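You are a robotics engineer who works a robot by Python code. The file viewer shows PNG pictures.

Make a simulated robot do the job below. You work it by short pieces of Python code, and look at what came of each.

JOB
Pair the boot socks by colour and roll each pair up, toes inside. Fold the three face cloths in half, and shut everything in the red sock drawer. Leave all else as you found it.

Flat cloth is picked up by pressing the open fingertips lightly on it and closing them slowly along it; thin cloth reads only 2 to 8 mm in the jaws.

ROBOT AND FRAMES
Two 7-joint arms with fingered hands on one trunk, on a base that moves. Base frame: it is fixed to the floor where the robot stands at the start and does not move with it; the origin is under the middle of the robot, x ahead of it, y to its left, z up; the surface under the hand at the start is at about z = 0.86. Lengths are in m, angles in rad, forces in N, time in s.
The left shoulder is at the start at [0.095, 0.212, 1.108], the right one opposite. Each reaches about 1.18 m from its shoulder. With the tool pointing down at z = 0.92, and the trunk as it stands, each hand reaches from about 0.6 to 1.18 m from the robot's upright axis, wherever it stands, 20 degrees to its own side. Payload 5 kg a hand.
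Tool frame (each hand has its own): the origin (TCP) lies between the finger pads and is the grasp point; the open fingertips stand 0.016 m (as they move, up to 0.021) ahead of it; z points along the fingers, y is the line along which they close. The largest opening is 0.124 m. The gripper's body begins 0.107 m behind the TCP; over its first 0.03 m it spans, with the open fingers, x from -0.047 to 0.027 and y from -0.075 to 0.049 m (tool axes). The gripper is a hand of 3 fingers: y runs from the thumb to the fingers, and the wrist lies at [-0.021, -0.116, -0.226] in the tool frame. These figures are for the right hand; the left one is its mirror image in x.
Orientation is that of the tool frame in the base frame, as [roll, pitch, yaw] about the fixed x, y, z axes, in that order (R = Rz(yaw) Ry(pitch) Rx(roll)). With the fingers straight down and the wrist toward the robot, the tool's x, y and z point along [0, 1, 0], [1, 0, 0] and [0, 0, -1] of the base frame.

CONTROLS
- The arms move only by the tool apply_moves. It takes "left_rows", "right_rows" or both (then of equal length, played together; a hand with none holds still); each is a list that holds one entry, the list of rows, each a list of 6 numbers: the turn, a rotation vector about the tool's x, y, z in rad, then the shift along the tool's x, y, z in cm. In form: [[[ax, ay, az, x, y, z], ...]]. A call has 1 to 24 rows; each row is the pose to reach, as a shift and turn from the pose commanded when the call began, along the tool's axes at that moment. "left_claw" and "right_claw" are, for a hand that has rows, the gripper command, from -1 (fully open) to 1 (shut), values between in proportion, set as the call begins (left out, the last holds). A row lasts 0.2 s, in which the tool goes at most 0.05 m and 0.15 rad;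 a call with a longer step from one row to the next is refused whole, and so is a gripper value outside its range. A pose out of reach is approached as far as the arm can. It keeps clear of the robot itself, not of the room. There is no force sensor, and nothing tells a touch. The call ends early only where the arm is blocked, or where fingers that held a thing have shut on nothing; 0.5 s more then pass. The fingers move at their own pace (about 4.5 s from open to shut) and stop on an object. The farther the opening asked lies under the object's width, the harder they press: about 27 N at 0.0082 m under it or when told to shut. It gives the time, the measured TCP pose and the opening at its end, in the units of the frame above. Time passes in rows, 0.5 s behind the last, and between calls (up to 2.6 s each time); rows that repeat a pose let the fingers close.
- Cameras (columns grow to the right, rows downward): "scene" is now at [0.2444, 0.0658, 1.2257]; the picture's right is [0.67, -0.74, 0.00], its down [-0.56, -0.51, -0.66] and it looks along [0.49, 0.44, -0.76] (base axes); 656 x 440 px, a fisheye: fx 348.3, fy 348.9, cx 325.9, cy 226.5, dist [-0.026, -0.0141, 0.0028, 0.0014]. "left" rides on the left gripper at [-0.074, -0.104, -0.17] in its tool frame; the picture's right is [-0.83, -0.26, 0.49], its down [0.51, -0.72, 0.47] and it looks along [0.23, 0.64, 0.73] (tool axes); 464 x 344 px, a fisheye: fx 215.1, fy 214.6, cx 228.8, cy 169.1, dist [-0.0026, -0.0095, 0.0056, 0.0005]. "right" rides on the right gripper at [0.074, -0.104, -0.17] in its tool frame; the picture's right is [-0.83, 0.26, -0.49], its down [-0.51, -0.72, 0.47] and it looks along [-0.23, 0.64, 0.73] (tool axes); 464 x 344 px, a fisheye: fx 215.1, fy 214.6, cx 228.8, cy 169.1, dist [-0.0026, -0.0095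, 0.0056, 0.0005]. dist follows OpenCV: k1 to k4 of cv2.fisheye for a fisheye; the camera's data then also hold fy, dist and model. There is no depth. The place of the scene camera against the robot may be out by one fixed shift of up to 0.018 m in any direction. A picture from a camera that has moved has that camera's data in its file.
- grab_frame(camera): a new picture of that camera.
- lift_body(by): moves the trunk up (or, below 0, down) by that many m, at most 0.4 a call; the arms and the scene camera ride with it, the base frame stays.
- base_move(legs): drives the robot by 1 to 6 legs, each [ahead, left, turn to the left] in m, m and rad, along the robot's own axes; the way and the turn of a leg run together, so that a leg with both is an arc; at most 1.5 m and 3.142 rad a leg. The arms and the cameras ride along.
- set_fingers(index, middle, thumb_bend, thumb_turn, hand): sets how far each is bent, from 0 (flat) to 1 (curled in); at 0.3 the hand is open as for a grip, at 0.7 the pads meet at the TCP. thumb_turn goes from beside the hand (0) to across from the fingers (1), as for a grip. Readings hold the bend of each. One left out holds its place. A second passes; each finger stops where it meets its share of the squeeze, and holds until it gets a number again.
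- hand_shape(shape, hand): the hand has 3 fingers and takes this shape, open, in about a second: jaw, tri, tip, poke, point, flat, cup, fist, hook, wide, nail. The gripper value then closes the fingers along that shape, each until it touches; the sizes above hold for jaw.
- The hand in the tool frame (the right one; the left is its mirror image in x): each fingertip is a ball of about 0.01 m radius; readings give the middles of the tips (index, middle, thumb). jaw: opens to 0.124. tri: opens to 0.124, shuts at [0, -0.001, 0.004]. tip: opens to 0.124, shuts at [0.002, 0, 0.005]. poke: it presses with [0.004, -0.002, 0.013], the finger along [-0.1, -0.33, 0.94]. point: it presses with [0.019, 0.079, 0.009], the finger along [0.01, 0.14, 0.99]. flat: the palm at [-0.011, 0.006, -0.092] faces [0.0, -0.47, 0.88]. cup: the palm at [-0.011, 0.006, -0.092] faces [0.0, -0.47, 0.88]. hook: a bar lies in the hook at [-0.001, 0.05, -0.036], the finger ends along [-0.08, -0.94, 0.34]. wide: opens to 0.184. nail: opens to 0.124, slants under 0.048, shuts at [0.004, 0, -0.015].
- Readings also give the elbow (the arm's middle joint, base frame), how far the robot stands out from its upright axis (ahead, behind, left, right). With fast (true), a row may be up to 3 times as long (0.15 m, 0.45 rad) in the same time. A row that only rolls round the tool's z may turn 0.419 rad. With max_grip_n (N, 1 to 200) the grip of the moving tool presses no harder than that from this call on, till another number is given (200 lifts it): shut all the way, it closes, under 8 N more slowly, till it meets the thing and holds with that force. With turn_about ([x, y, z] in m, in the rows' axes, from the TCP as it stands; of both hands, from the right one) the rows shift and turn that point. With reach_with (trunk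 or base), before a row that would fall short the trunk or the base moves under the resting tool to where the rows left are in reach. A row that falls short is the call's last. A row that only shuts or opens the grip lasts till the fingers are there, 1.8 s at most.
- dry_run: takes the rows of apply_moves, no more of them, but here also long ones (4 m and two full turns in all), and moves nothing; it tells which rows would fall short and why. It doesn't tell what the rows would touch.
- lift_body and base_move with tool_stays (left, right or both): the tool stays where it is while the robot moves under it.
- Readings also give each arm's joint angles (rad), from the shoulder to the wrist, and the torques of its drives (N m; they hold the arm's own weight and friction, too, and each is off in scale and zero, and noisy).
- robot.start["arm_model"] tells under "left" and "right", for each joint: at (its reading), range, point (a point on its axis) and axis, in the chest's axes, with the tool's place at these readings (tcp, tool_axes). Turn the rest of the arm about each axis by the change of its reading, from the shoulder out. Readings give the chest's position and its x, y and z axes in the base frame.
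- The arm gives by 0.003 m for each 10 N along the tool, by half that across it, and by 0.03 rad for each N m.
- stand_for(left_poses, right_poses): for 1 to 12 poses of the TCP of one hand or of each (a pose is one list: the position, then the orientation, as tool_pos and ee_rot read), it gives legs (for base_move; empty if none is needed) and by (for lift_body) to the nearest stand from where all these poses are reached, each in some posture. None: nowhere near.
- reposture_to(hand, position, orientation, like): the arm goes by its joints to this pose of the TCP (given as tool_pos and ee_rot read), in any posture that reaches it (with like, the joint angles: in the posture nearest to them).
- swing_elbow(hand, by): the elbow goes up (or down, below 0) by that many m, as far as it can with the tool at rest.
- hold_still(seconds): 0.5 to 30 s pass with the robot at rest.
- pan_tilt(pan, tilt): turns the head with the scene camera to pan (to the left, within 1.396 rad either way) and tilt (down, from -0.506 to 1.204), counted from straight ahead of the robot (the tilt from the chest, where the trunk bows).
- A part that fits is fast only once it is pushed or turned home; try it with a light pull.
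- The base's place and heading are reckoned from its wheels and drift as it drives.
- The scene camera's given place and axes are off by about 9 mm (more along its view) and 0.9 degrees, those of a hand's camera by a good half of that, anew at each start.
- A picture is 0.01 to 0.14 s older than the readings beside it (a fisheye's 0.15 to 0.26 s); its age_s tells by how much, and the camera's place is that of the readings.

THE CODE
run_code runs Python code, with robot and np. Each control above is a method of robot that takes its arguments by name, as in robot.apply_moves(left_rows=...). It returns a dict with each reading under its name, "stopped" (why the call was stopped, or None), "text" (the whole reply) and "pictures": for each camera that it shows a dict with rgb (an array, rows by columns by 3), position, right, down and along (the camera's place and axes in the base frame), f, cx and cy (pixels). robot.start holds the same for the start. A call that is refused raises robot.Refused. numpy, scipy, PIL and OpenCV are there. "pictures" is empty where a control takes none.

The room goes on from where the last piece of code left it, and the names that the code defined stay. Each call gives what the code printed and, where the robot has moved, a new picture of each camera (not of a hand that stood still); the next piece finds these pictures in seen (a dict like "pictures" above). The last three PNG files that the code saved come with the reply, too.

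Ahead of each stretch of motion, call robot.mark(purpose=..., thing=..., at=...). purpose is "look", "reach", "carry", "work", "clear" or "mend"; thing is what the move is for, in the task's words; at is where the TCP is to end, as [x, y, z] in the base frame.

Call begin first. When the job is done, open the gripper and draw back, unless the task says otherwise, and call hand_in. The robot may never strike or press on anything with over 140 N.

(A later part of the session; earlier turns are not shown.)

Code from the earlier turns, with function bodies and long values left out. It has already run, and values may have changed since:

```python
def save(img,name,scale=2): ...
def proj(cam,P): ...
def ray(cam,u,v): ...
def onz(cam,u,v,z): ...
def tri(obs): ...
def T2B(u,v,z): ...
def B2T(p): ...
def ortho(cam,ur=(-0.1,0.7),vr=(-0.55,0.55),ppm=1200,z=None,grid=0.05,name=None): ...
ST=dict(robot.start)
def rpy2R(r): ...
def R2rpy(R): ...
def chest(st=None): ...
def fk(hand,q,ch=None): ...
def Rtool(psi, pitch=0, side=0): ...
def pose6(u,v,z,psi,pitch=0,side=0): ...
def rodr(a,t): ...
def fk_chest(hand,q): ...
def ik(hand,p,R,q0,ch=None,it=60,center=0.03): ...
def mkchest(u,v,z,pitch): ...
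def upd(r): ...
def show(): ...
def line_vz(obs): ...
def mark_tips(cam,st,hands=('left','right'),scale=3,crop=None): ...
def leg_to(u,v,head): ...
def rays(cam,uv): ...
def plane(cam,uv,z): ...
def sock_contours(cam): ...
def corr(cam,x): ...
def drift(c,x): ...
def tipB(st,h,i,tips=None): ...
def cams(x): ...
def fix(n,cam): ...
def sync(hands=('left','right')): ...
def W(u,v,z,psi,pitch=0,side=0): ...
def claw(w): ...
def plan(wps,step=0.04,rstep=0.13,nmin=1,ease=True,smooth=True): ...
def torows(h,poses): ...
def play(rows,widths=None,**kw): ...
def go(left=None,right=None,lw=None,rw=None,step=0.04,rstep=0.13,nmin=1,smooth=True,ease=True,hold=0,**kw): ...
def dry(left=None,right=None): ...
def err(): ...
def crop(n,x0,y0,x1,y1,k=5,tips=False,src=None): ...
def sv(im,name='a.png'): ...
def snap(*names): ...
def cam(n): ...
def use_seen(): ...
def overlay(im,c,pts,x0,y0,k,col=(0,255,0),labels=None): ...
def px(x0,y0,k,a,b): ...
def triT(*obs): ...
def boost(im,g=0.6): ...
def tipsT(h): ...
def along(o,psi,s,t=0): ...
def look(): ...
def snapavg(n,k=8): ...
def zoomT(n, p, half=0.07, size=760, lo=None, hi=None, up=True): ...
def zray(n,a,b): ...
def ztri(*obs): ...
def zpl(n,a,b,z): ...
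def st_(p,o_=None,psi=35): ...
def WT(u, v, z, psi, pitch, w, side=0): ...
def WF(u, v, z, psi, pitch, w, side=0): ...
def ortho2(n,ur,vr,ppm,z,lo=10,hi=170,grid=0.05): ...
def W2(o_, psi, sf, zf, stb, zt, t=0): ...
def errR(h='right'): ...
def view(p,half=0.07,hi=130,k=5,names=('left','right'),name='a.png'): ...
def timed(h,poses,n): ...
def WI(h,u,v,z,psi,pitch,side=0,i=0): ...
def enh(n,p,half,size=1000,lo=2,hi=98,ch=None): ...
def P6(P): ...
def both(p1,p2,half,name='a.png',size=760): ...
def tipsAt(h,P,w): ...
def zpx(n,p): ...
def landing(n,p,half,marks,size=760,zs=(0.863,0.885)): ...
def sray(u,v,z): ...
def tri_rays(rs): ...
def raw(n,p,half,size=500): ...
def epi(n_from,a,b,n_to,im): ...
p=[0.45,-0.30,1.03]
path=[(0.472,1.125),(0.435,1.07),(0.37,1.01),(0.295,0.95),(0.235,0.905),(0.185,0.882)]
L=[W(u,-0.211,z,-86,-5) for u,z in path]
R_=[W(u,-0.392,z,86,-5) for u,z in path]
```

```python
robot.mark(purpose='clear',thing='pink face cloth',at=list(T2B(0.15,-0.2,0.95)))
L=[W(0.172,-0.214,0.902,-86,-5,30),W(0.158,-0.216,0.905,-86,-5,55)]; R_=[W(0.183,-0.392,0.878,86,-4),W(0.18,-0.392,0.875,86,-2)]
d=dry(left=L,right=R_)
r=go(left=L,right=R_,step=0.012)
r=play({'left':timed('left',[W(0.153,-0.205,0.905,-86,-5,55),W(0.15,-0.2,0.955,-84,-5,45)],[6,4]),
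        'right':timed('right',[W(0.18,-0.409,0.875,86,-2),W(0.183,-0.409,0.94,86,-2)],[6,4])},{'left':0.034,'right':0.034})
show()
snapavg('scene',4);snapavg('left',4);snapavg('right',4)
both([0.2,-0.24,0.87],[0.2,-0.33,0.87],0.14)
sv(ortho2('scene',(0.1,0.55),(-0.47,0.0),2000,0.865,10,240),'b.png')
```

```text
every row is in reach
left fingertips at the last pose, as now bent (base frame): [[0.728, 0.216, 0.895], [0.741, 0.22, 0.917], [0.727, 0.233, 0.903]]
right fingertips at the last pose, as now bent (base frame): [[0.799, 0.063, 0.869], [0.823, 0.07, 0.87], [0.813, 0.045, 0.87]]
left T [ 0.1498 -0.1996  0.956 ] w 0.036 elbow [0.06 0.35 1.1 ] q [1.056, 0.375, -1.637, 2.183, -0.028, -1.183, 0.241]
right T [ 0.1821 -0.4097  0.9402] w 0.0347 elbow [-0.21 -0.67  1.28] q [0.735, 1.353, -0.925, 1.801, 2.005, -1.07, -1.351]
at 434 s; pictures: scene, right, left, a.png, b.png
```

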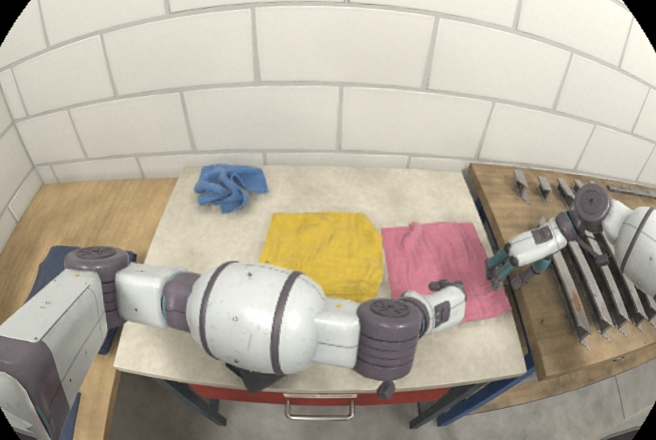

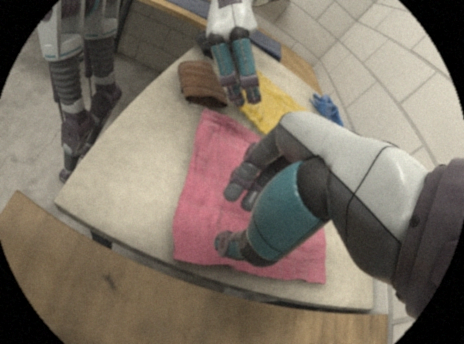

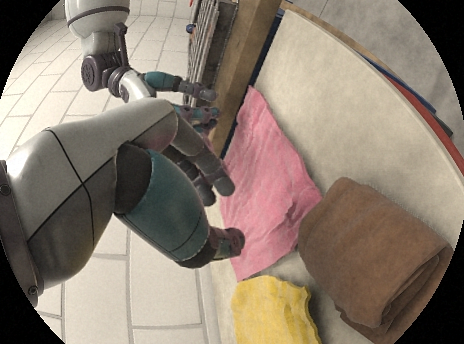

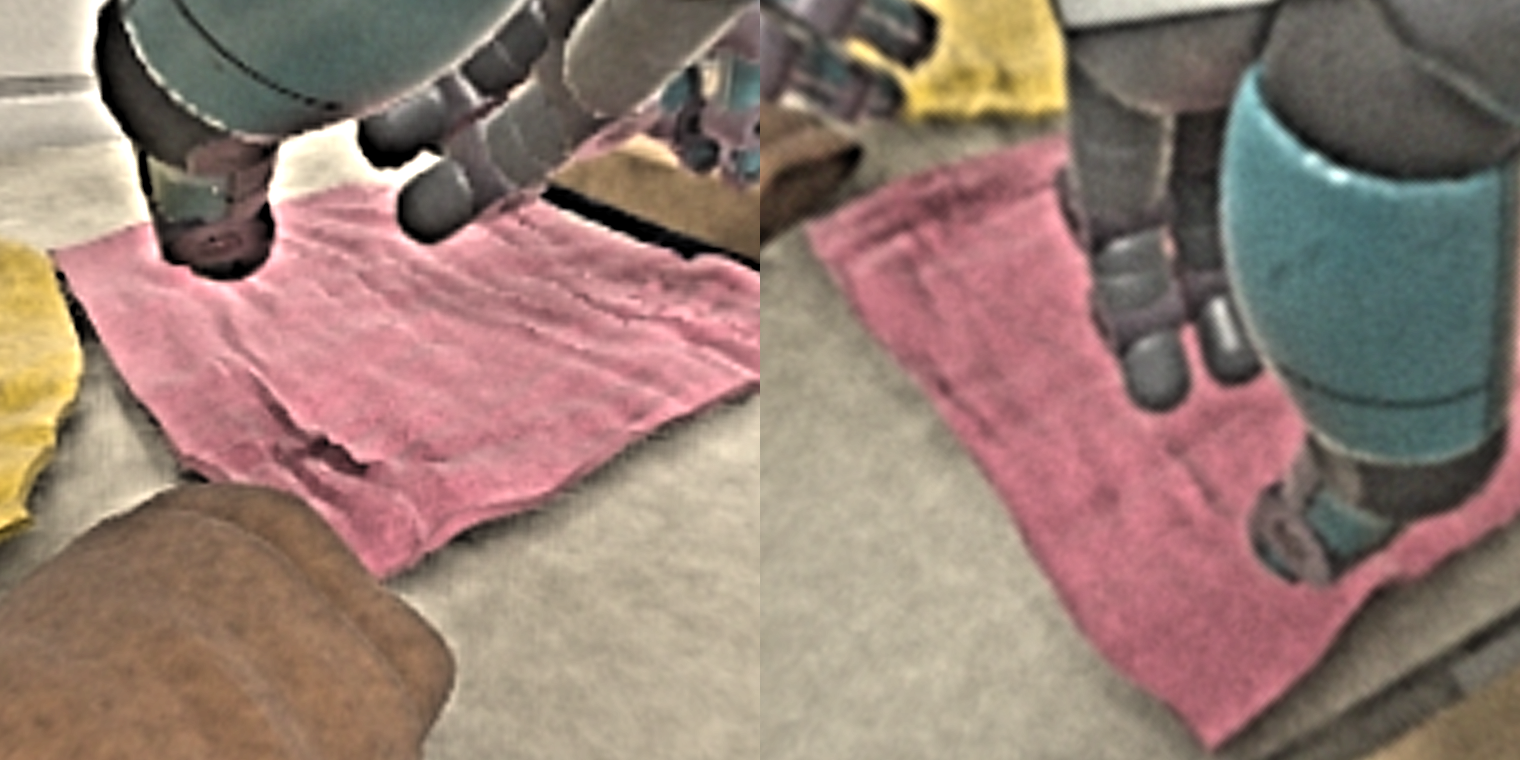

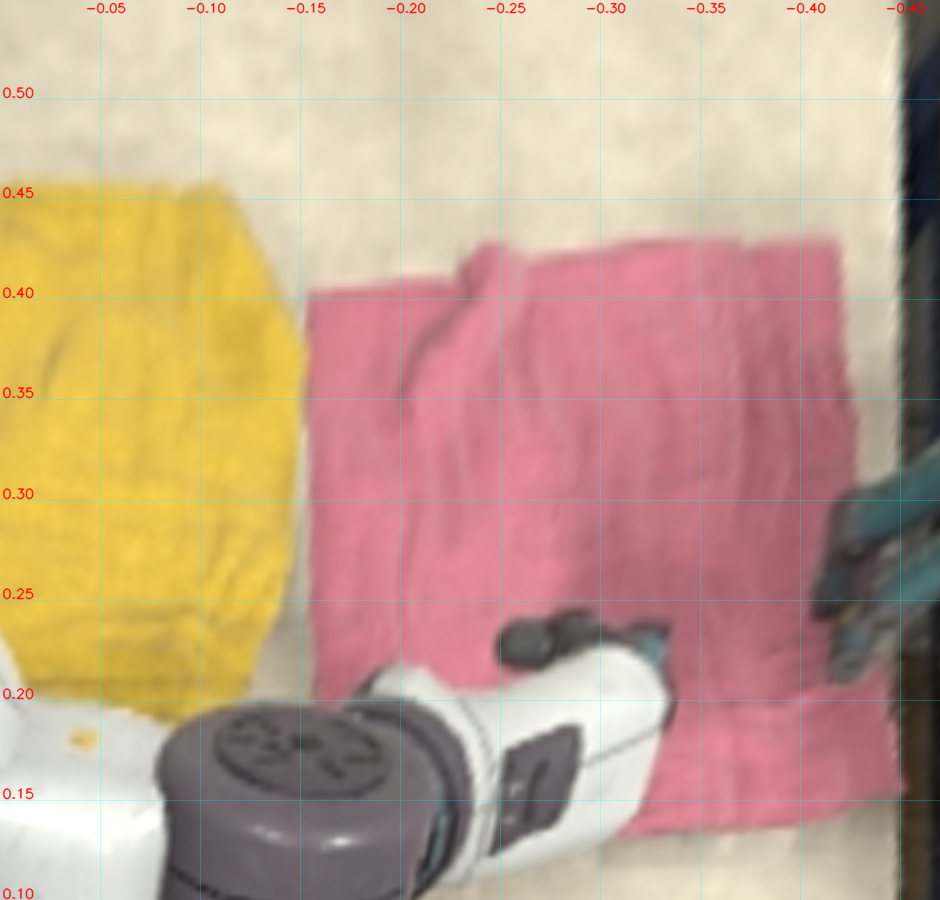

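```python
robot.mark(purpose='reach',thing='blue face cloth',at=list(T2B(0.46,0.41,0.98)))
L=[W(0.22,0.0,1.0,-65,-2,22),W(0.34,0.24,1.0,-35,2,5),W(0.46,0.41,0.98,-15,5)]
R_=[W(0.25,-0.3,0.99,68,0),W(0.36,-0.08,0.99,42,3),W(0.47,0.09,0.97,25,5)]
d=dry(left=L,right=R_)
r=go(left=L,right=R_,step=0.045)
show()
snapavg('scene',8);snapavg('left',16);snapavg('right',16)
sv(enh('left',[0.53,0.26,0.88],0.14,1100),'a.png');sv(enh('right',[0.53,0.26,0.88],0.14,1100),'b.png')
sv(ortho2('scene',(0.0,0.68),(-0.47,0.45),1400,0.865,10,240),'c.png')
```

```text
every row is in reach
left fingertips at the last pose, as now bent (base frame): [[0.83, 0.904, 0.973], [0.829, 0.927, 0.973], [0.776, 0.907, 0.98]]
right fingertips at the last pose, as now bent (base frame): [[0.933, 0.635, 0.963], [0.949, 0.618, 0.963], [0.9, 0.591, 0.97]]
left T [0.4597 0.41   0.9804] w 0.036 elbow [-0.04  0.6   1.26] q [1.243, 1.019, -1.239, 1.459, 1.244, -0.927, 0.188]
right T [0.4687 0.0893 0.9708] w 0.035 elbow [ 0.12 -0.31  1.16] q [1.192, 0.278, -1.154, 1.389, 0.745, -1.234, 0.559]
at 438 s; pictures: scene, right, left, a.png, b.png, c.png
```

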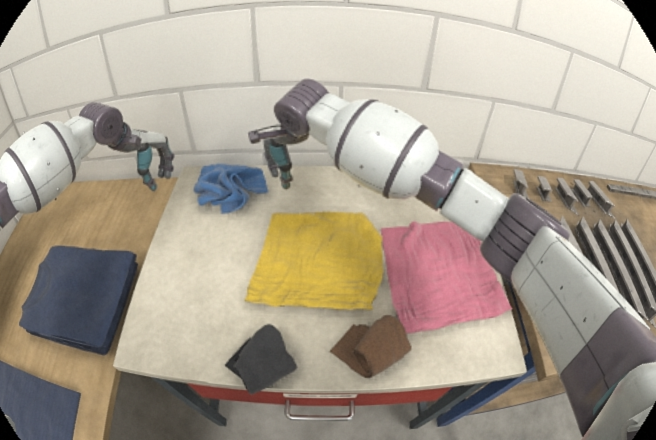

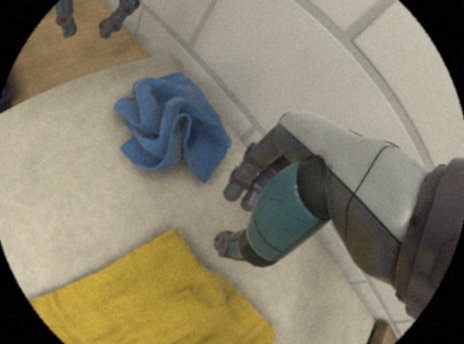

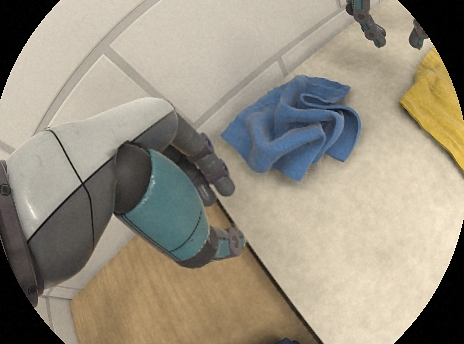

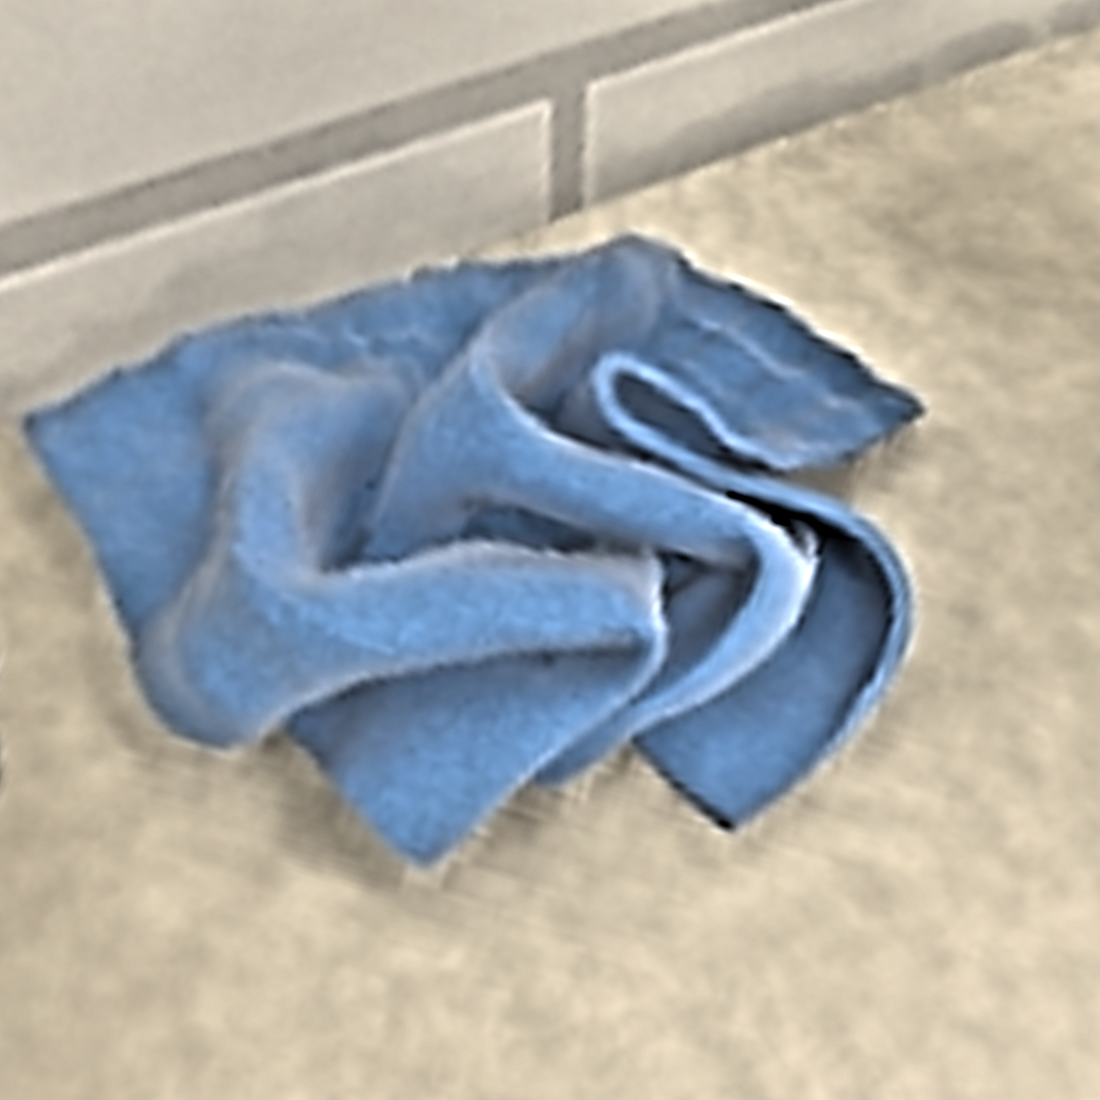

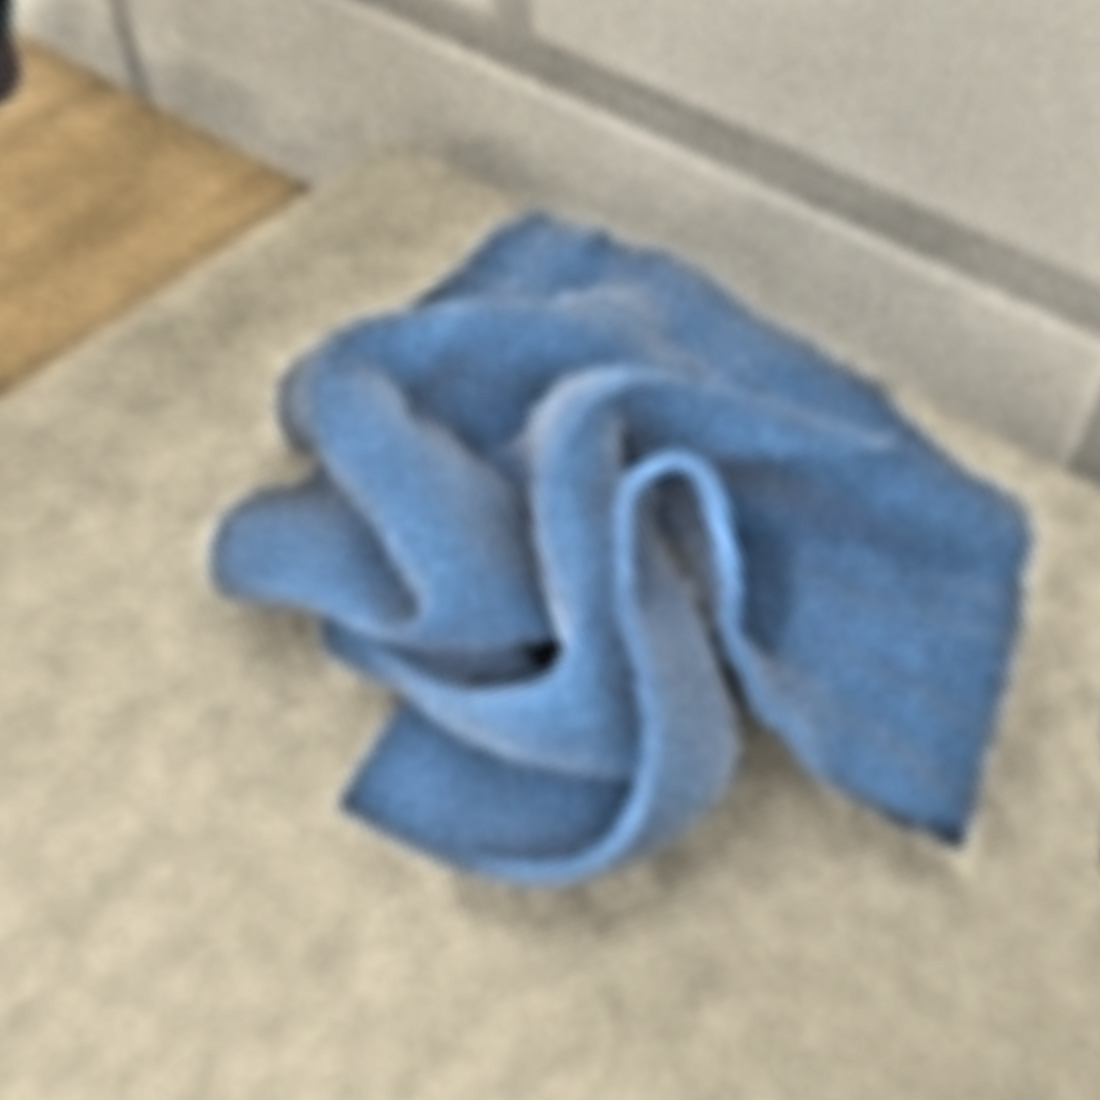

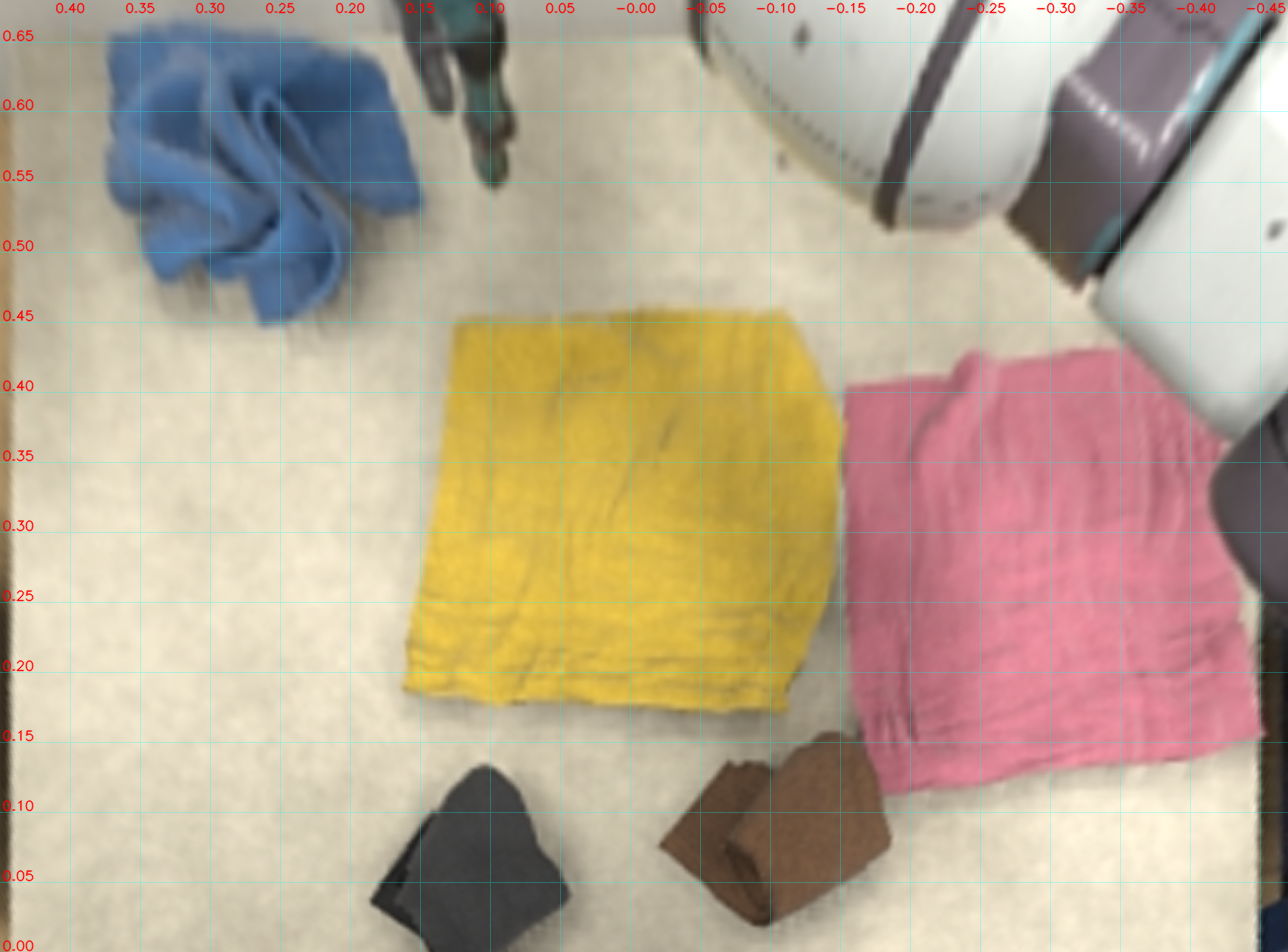

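```python
for nm,a,b in [('Q1',(925,408),(960,842)),('Q2',(730,828),(343,805)),('Q3',(428,865),(215,570)),('Q4',(25,420),(535,213)),('Q2 edge in',(635,740),(405,705)),('wall',(905,650),(570,872)),('wall2',(880,540),(645,790)),('loop',(610,358),(680,455)),('Q1 edge',(790,465),(770,715)),('fold',(810,565),(550,690))]:
    print(nm,ztri(('left',)+a,('right',)+b))
```

```text
Q1 (array([0.525, 0.14 , 0.872]), [0.0008, 0.0008])
Q2 (array([0.45 , 0.258, 0.864]), [0.0002, 0.0002])
Q3 (array([0.473, 0.325, 0.875]), [0.001, 0.001])
Q4 (array([0.652, 0.361, 0.867]), [0.0021, 0.0021])
Q2 edge in (array([0.48 , 0.265, 0.864]), [0.0004, 0.0004])
wall (array([0.462, 0.201, 0.88 ]), [0.001, 0.001])
wall2 (array([0.482, 0.196, 0.896]), [0.0004, 0.0004])
loop (array([0.546, 0.234, 0.921]), [0.0008, 0.0008])
Q1 edge (array([0.523, 0.19 , 0.879]), [0.0006, 0.0006])
fold (array([0.48 , 0.222, 0.909]), [0.0015, 0.0015])
at 438 s; pictures: none, as the robot has not moved
```

```python
robot.mark(purpose='reach',thing='blue face cloth',at=list(T2B(0.549,0.183,0.874)))
r=upd(robot.lift_body(by=-0.1,tool_stays='both')); sync(['left','right'])
print(r['stopped'],B2T(ST['chest position']),ST['chest axes'],ST['stands out']); show()
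Rg=W(0.549,0.183,0.8745,76,-3)
R_=[W(0.51,0.14,0.965,52,2),W(0.548,0.181,0.94,76,-3)]
L=[W(0.45,0.39,0.975,-45,0),W(0.44,0.36,0.965,-75,-12)]
d=dry(left=L+[L[-1]],right=R_+[Rg])
```

```text
None [-0.2603701  -0.00146396  1.2775    ] [[0.8576, 0.304, -0.4148], [-0.3341, 0.9425, 0.0], [0.391, 0.1386, 0.9099]] [0.86, 0.26, 0.72, 0.42]
left T [0.4604 0.4105 0.9817] w 0.036 elbow [-0.03  0.63  1.18] q [1.536, 1.148, -1.079, 1.693, 1.258, -1.112, 0.258]
right T [0.469  0.09   0.9713] w 0.035 elbow [ 0.18 -0.33  1.06] q [1.503, 0.309, -1.033, 1.639, 0.75, -1.485, 0.623]
every row is in reach
left fingertips at the last pose, as now bent (base frame): [[0.81, 0.829, 0.964], [0.829, 0.841, 0.964], [0.786, 0.877, 0.955]]
right fingertips at the last pose, as now bent (base frame): [[0.954, 0.751, 0.87], [0.977, 0.754, 0.87], [0.967, 0.698, 0.869]]
at 440 s; pictures: scene
```

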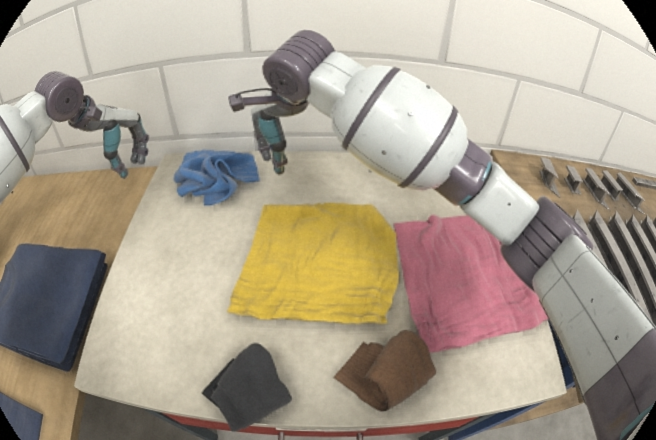

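```python
r=go(left=L,right=R_,rw=0.034,lw=0.03,step=0.03)
show()
snapavg('scene',4);snapavg('left',6);snapavg('right',6)
sv(np.hstack([landing('left',[0.53,0.2,0.88],0.09,tipsAt('right',Rg,0.034)),landing('right',[0.54,0.18,0.88],0.08,tipsAt('right',Rg,0.034))]))
```

```text
left T [0.4399 0.3597 0.964 ] w 0.0296 elbow [-0.01  0.61  1.14] q [1.4, 1.056, -0.918, 1.447, 2.03, -1.22, -1.129]
right T [0.5477 0.1805 0.9397] w 0.035 elbow [ 0.2  -0.23  1.08] q [1.567, 0.089, -0.967, 1.056, 1.29, -1.199, -0.599]
at 443 s; pictures: scene, right, left, a.png
```

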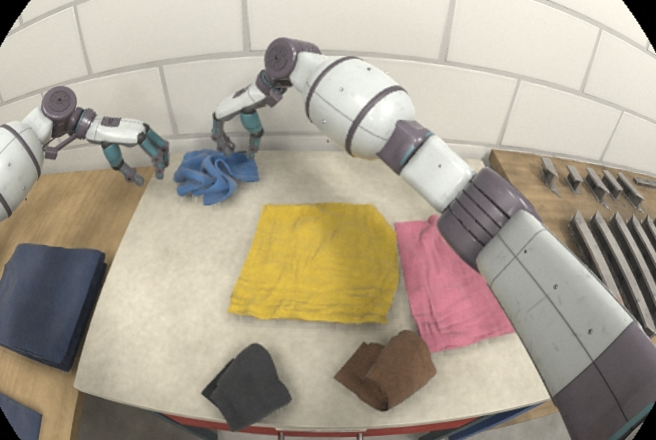

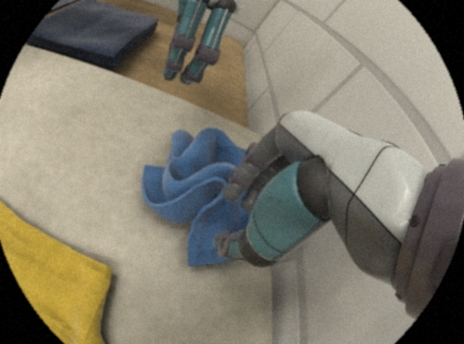

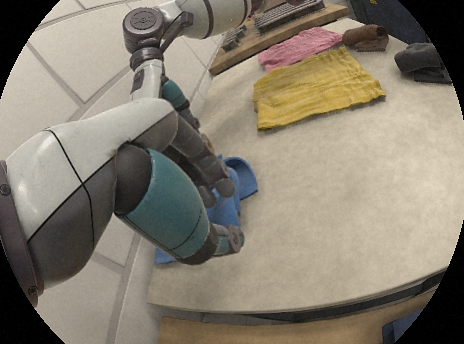

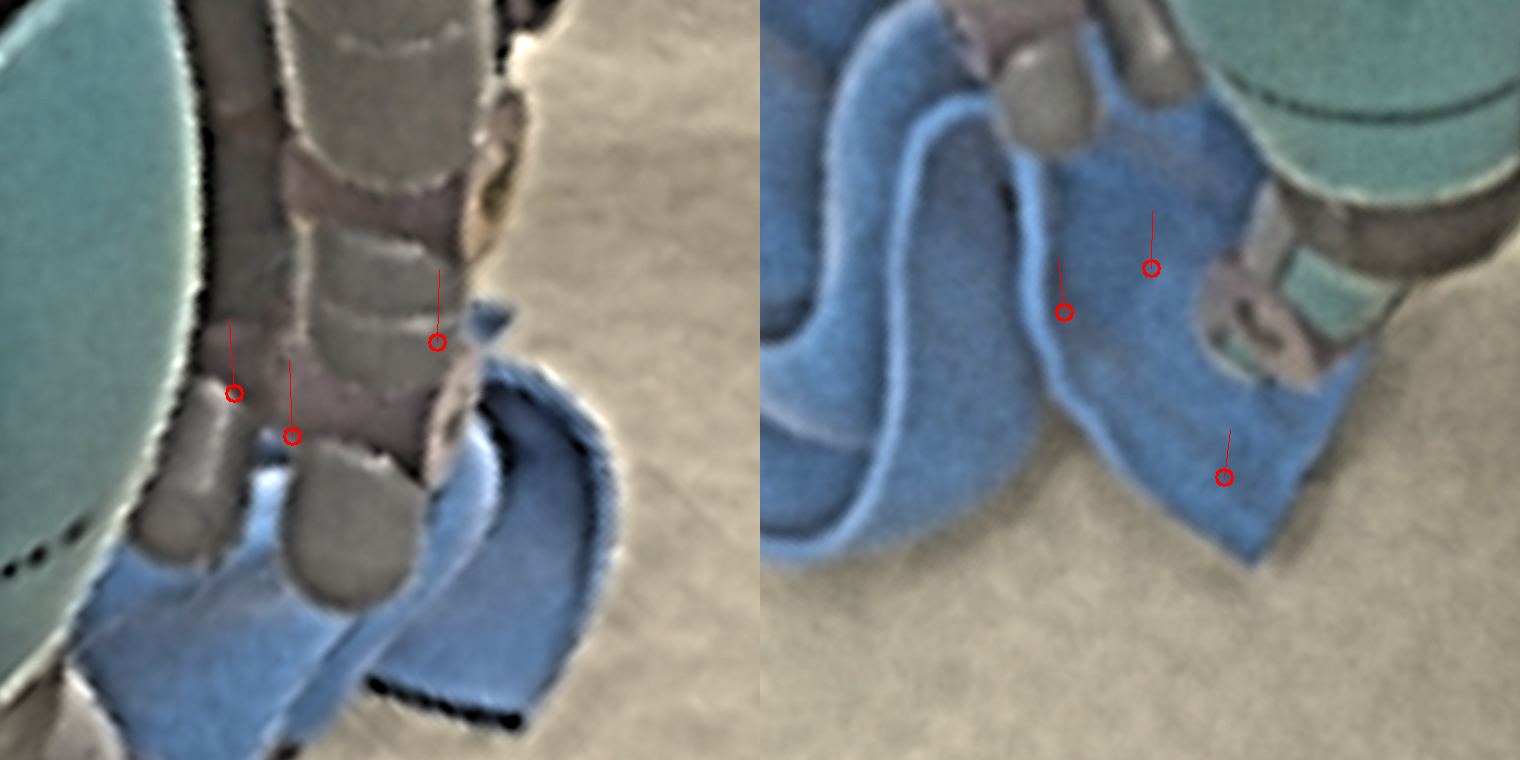

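```python
Rg=W(0.551,0.176,0.8755,62,-5)
r=go(right=[W(0.551,0.176,0.905,64,-5),Rg],rw=0.028,step=0.015)
show(); print(tipsT('right'))
snapavg('left',4);snapavg('right',4)
both([0.5,0.21,0.88],[0.54,0.18,0.875],0.07)
```

```text
left T [0.4393 0.3598 0.9646] w 0.0296 elbow [-0.01  0.61  1.14] q [1.4, 1.056, -0.918, 1.447, 2.028, -1.22, -1.127]
right T [0.5509 0.1757 0.877 ] w 0.0282 elbow [ 0.18 -0.25  1.04] q [1.471, 0.134, -1.007, 1.143, 1.114, -1.031, -0.328]
[array([0.5553, 0.2012, 0.8738]), array([0.5766, 0.1894, 0.8738]), array([0.5404, 0.154 , 0.8719])]
at 444 s; pictures: scene, right, a.png
```

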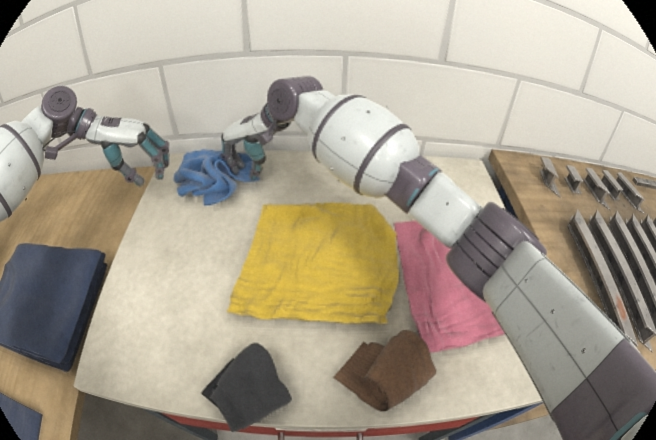

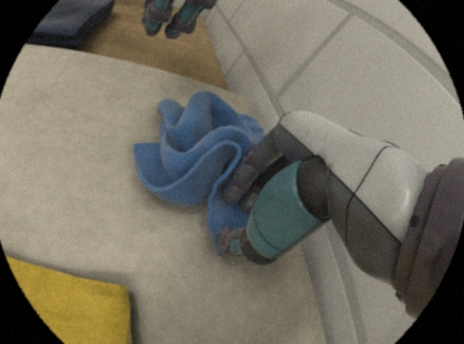

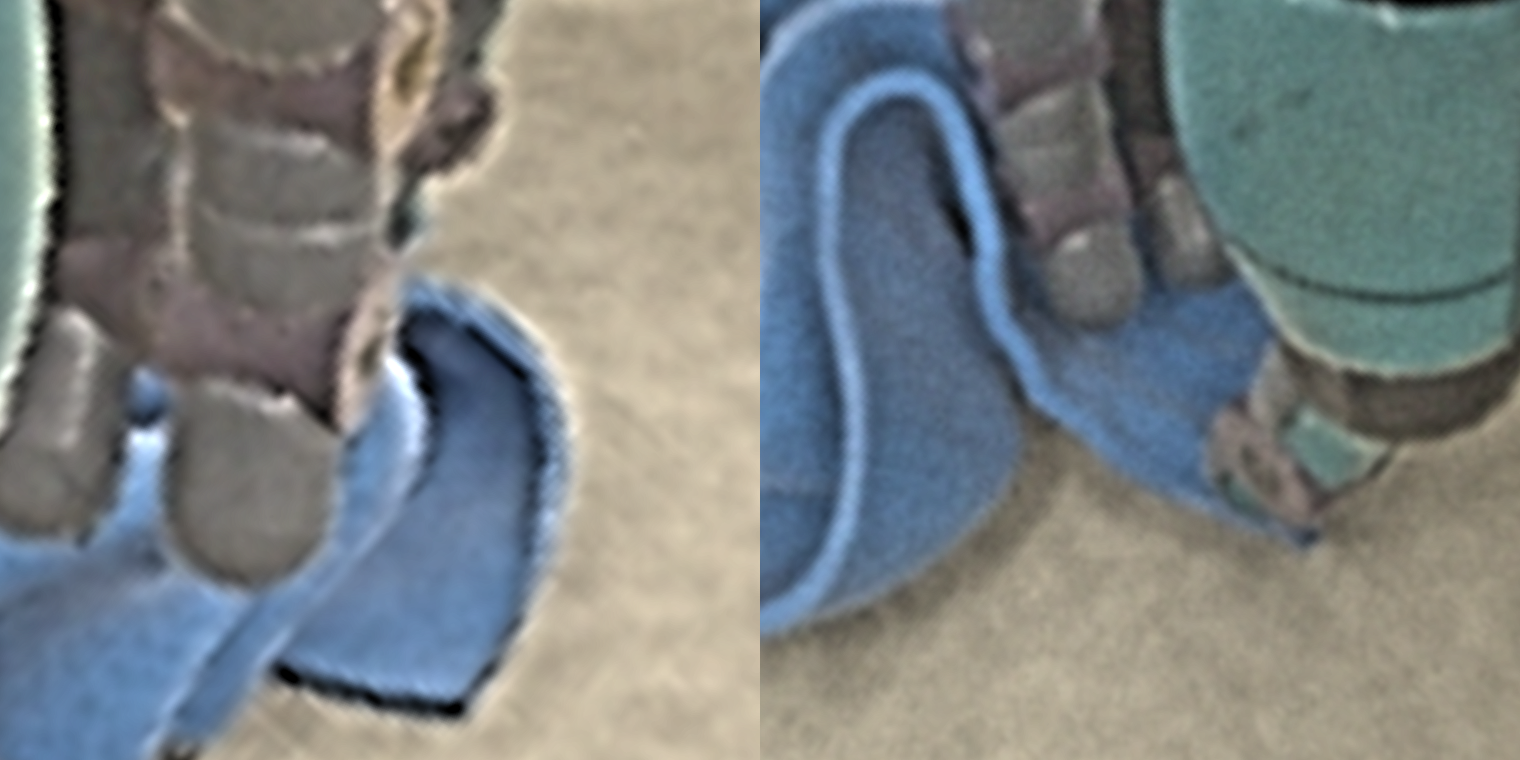

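```python
robot.mark(purpose='work',thing='blue face cloth',at=list(T2B(0.545,0.15,0.895)))
r=play({'right':timed('right',[W(0.551,0.176,0.874,62,-4),W(0.551,0.176,0.874,62,-4)],[2,6])},{'right':0})
print(tipsT('right'),ST['right_grip_width'])
R_=[W(0.55,0.17,0.888,72,-10),W(0.546,0.152,0.895,88,-24)]
L=[W(0.448,0.30,0.955,-82,-18),WT(0.459,0.25,0.915,-88,-28,0.03)]
d=dry(left=L,right=R_)
r=go(left=L,right=R_,step=0.02)
show(); print(tipsT('left'))
snapavg('scene',4);snapavg('left',6);snapavg('right',6)
mk=[[0.461,0.247,0]]
sv(np.hstack([landing('left',[0.47,0.23,0.875],0.07,mk),landing('right',[0.49,0.22,0.88],0.08,mk)]))
```

```text
[array([0.5448, 0.1827, 0.8702]), array([0.5654, 0.1679, 0.8714]), array([0.5505, 0.1691, 0.872 ])] 0.0
every row is in reach
left fingertips at the last pose, as now bent (base frame): [[0.865, 0.713, 0.936], [0.886, 0.722, 0.936], [0.855, 0.759, 0.913]]
right fingertips at the last pose, as now bent (base frame): [[0.962, 0.696, 0.89], [0.988, 0.701, 0.89], [0.975, 0.692, 0.889]]
left T [0.4589 0.2294 0.928 ] w 0.0296 elbow [0.04 0.54 1.07] q [1.335, 0.833, -0.881, 1.309, 2.21, -1.269, -1.382]
right T [0.546  0.1518 0.8942] w 0.0 elbow [ 0.17 -0.25  1.02] q [1.405, 0.127, -0.773, 0.976, 1.627, -1.157, -1.148]
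[array([0.4517, 0.2047, 0.9348]), array([0.474 , 0.2053, 0.9351]), array([0.4588, 0.2507, 0.9126])]
at 449 s; pictures: scene, right, left, a.png
```

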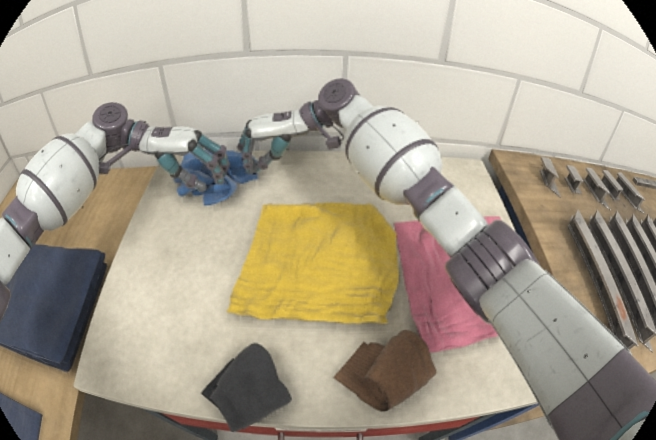

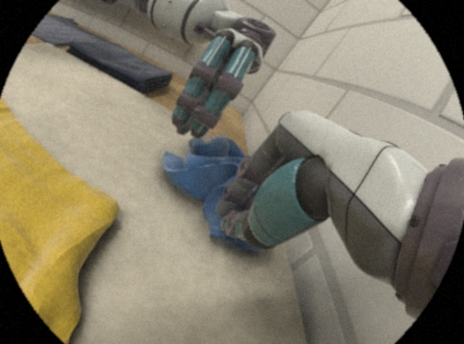

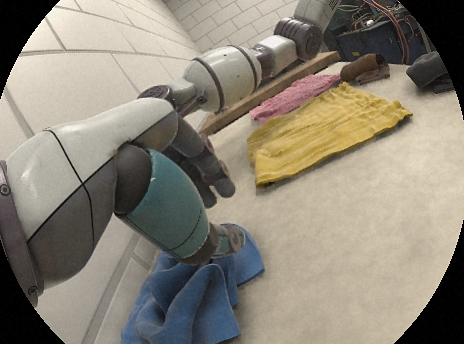

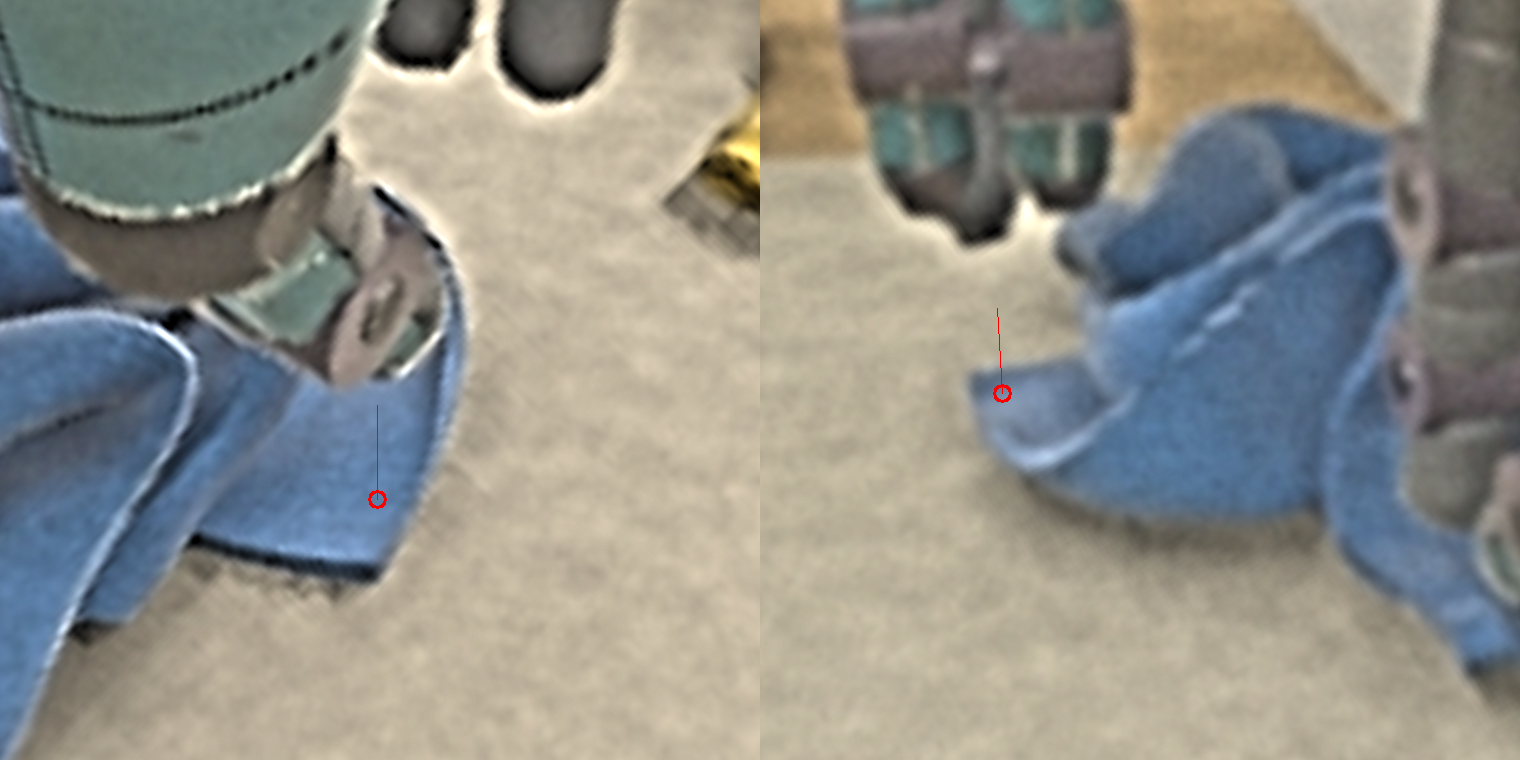

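```python
snapavg('scene',12);snapavg('right',12)
sv(np.hstack([enh('scene',[0.54,0.17,0.885],0.07,760),enh('right',[0.545,0.155,0.885],0.06,760)]))
```

```text
at 449 s; pictures: a.png
```

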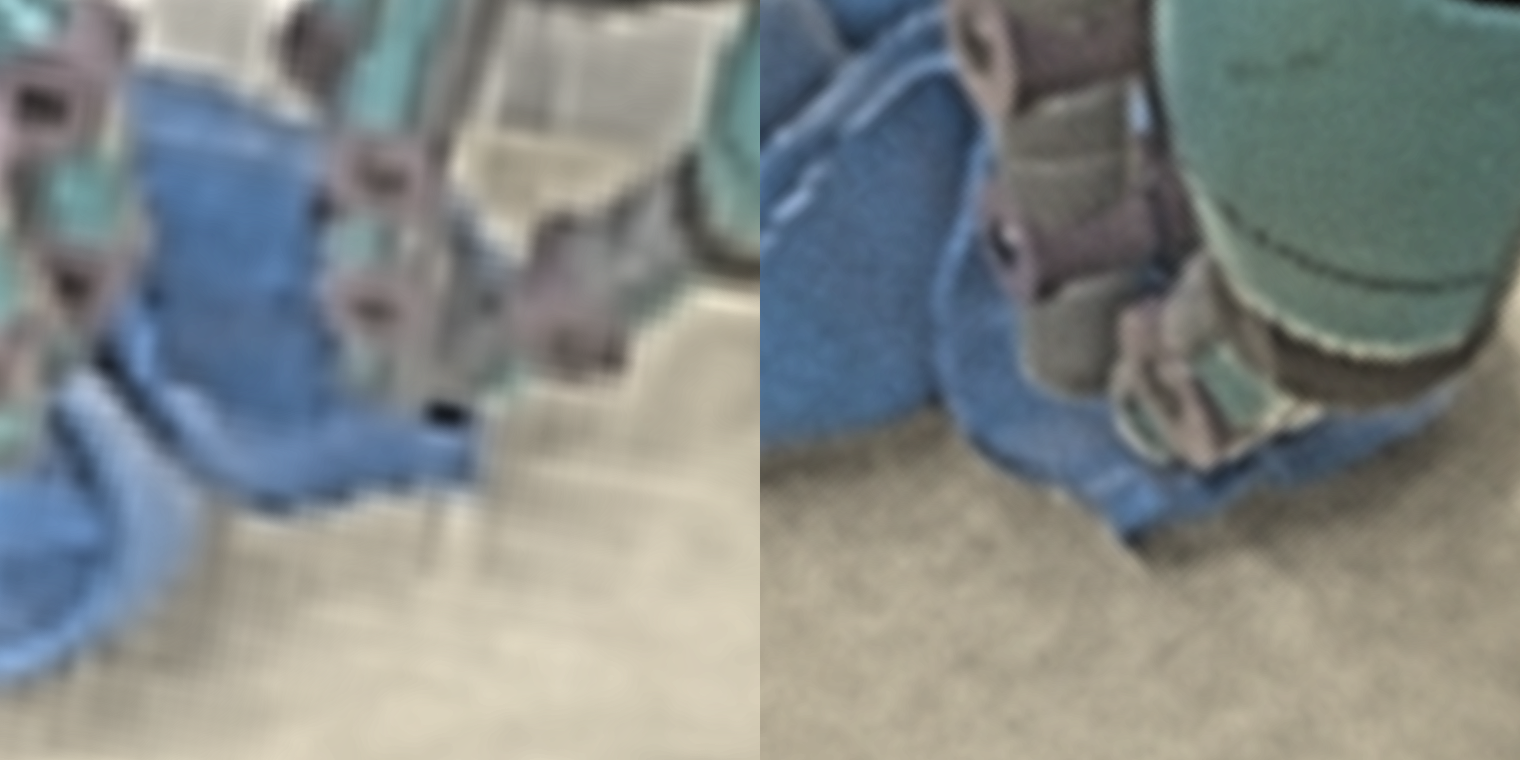

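```python
robot.mark(purpose='mend',thing='blue face cloth',at=list(T2B(0.555,0.179,0.8725)))
Rg=W(0.555,0.179,0.8725,60,-3)
r=play({'right':timed('right',[W(0.549,0.165,0.91,74,-14),W(0.555,0.179,0.905,61,-4),Rg],[4,4,4])},{'right':0.04})
show(); print(tipsT('right'))
snapavg('right',4); im1=enh('right',[0.55,0.175,0.875],0.07,760)
r=play({'right':timed('right',[Rg],[10])},{'right':0})
show(); print(tipsT('right'))
snapavg('right',4); sv(np.hstack([im1,enh('right',[0.55,0.175,0.875],0.07,760)]))
```

```text
left T [0.4578 0.2292 0.9283] w 0.0296 elbow [0.04 0.54 1.07] q [1.333, 0.831, -0.881, 1.306, 2.21, -1.269, -1.384]
right T [0.555  0.1786 0.8758] w 0.0408 elbow [ 0.19 -0.24  1.05] q [1.497, 0.12, -1.045, 1.115, 1.094, -1.035, -0.274]
[array([0.5619, 0.2099, 0.8731]), array([0.5841, 0.196 , 0.8726]), array([0.54  , 0.1523, 0.8712])]
left T [0.4581 0.2292 0.9283] w 0.0296 elbow [0.04 0.54 1.07] q [1.333, 0.831, -0.881, 1.307, 2.21, -1.269, -1.384]
right T [0.5555 0.1791 0.8761] w 0.0 elbow [ 0.19 -0.24  1.05] q [1.497, 0.122, -1.045, 1.119, 1.093, -1.031, -0.274]
[array([0.5492, 0.189 , 0.8708]), array([0.5707, 0.1747, 0.8711]), array([0.5481, 0.1665, 0.8708])]
at 456 s; pictures: scene, right, a.png
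```

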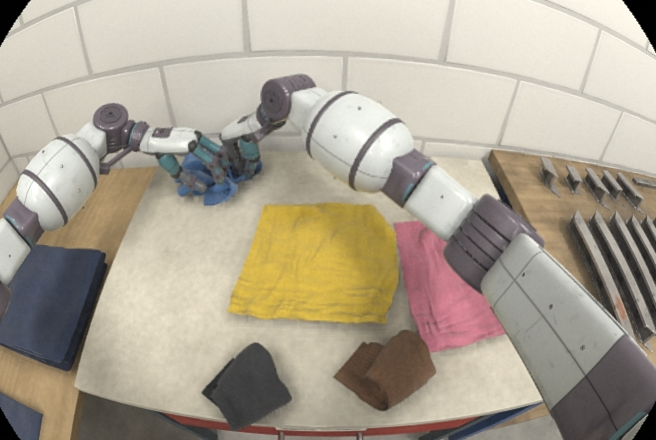

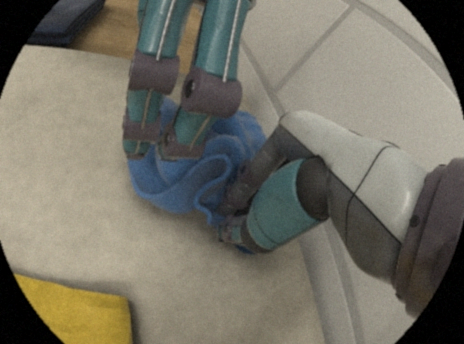

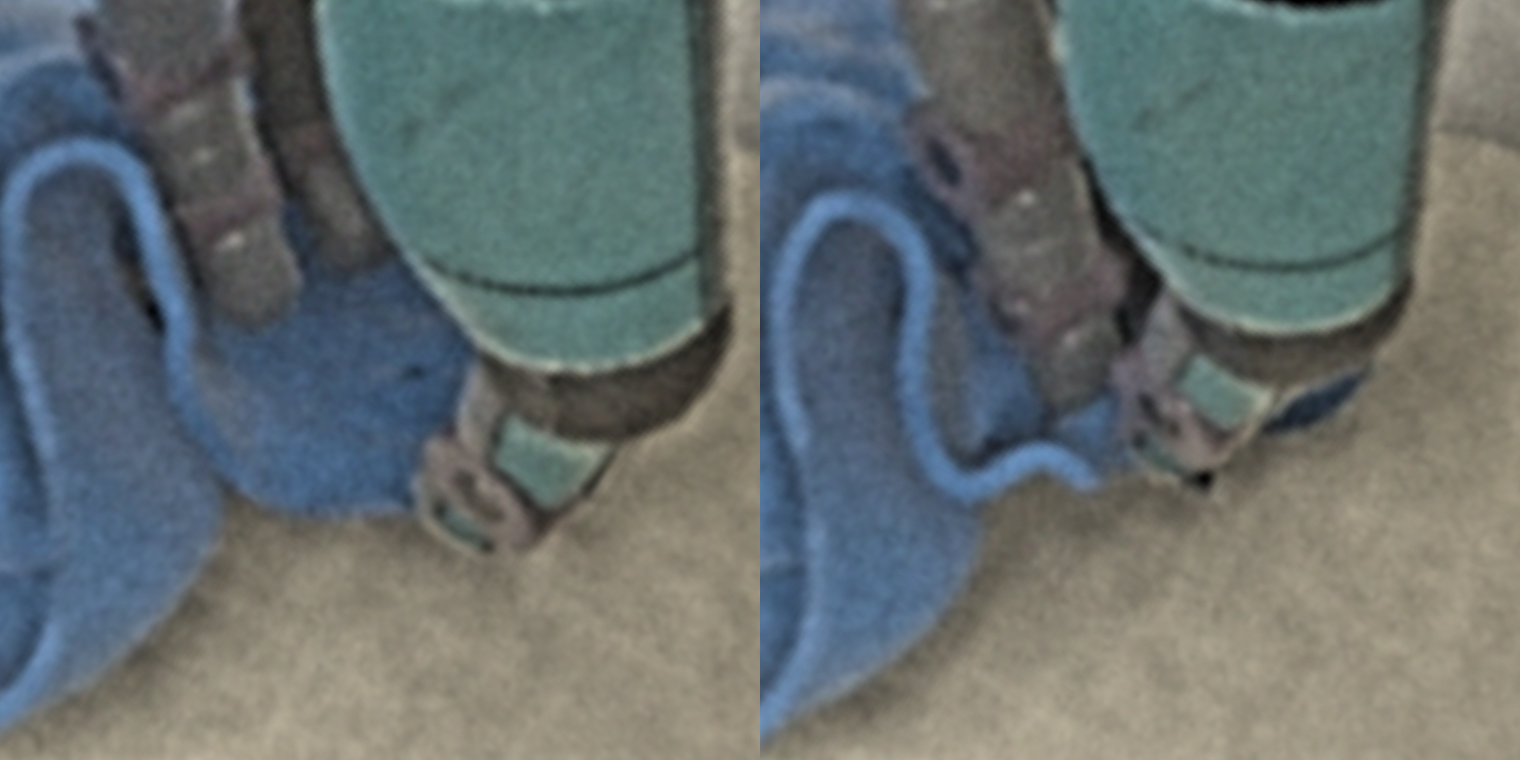

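```python
robot.mark(purpose='work',thing='blue face cloth',at=list(T2B(0.546,0.16,0.897)))
r=go(right=[W(0.553,0.175,0.89,68,-8),W(0.547,0.162,0.897,82,-20)],step=0.012)
show()
snapavg('scene',8);snapavg('left',6);snapavg('right',6)
mk=[[0.461,0.247,0]]
sv(np.hstack([landing('left',[0.47,0.23,0.875],0.07,mk,640),enh('scene',[0.52,0.19,0.885],0.08,640),enh('right',[0.53,0.18,0.885],0.07,640)]))
```

```text
left T [0.4588 0.2293 0.9278] w 0.0296 elbow [0.04 0.54 1.07] q [1.333, 0.831, -0.881, 1.307, 2.21, -1.269, -1.384]
right T [0.5473 0.1619 0.8967] w 0.0 elbow [ 0.17 -0.26  1.02] q [1.412, 0.152, -0.845, 1.058, 1.532, -1.065, -0.965]
at 458 s; pictures: scene, right, a.png
```

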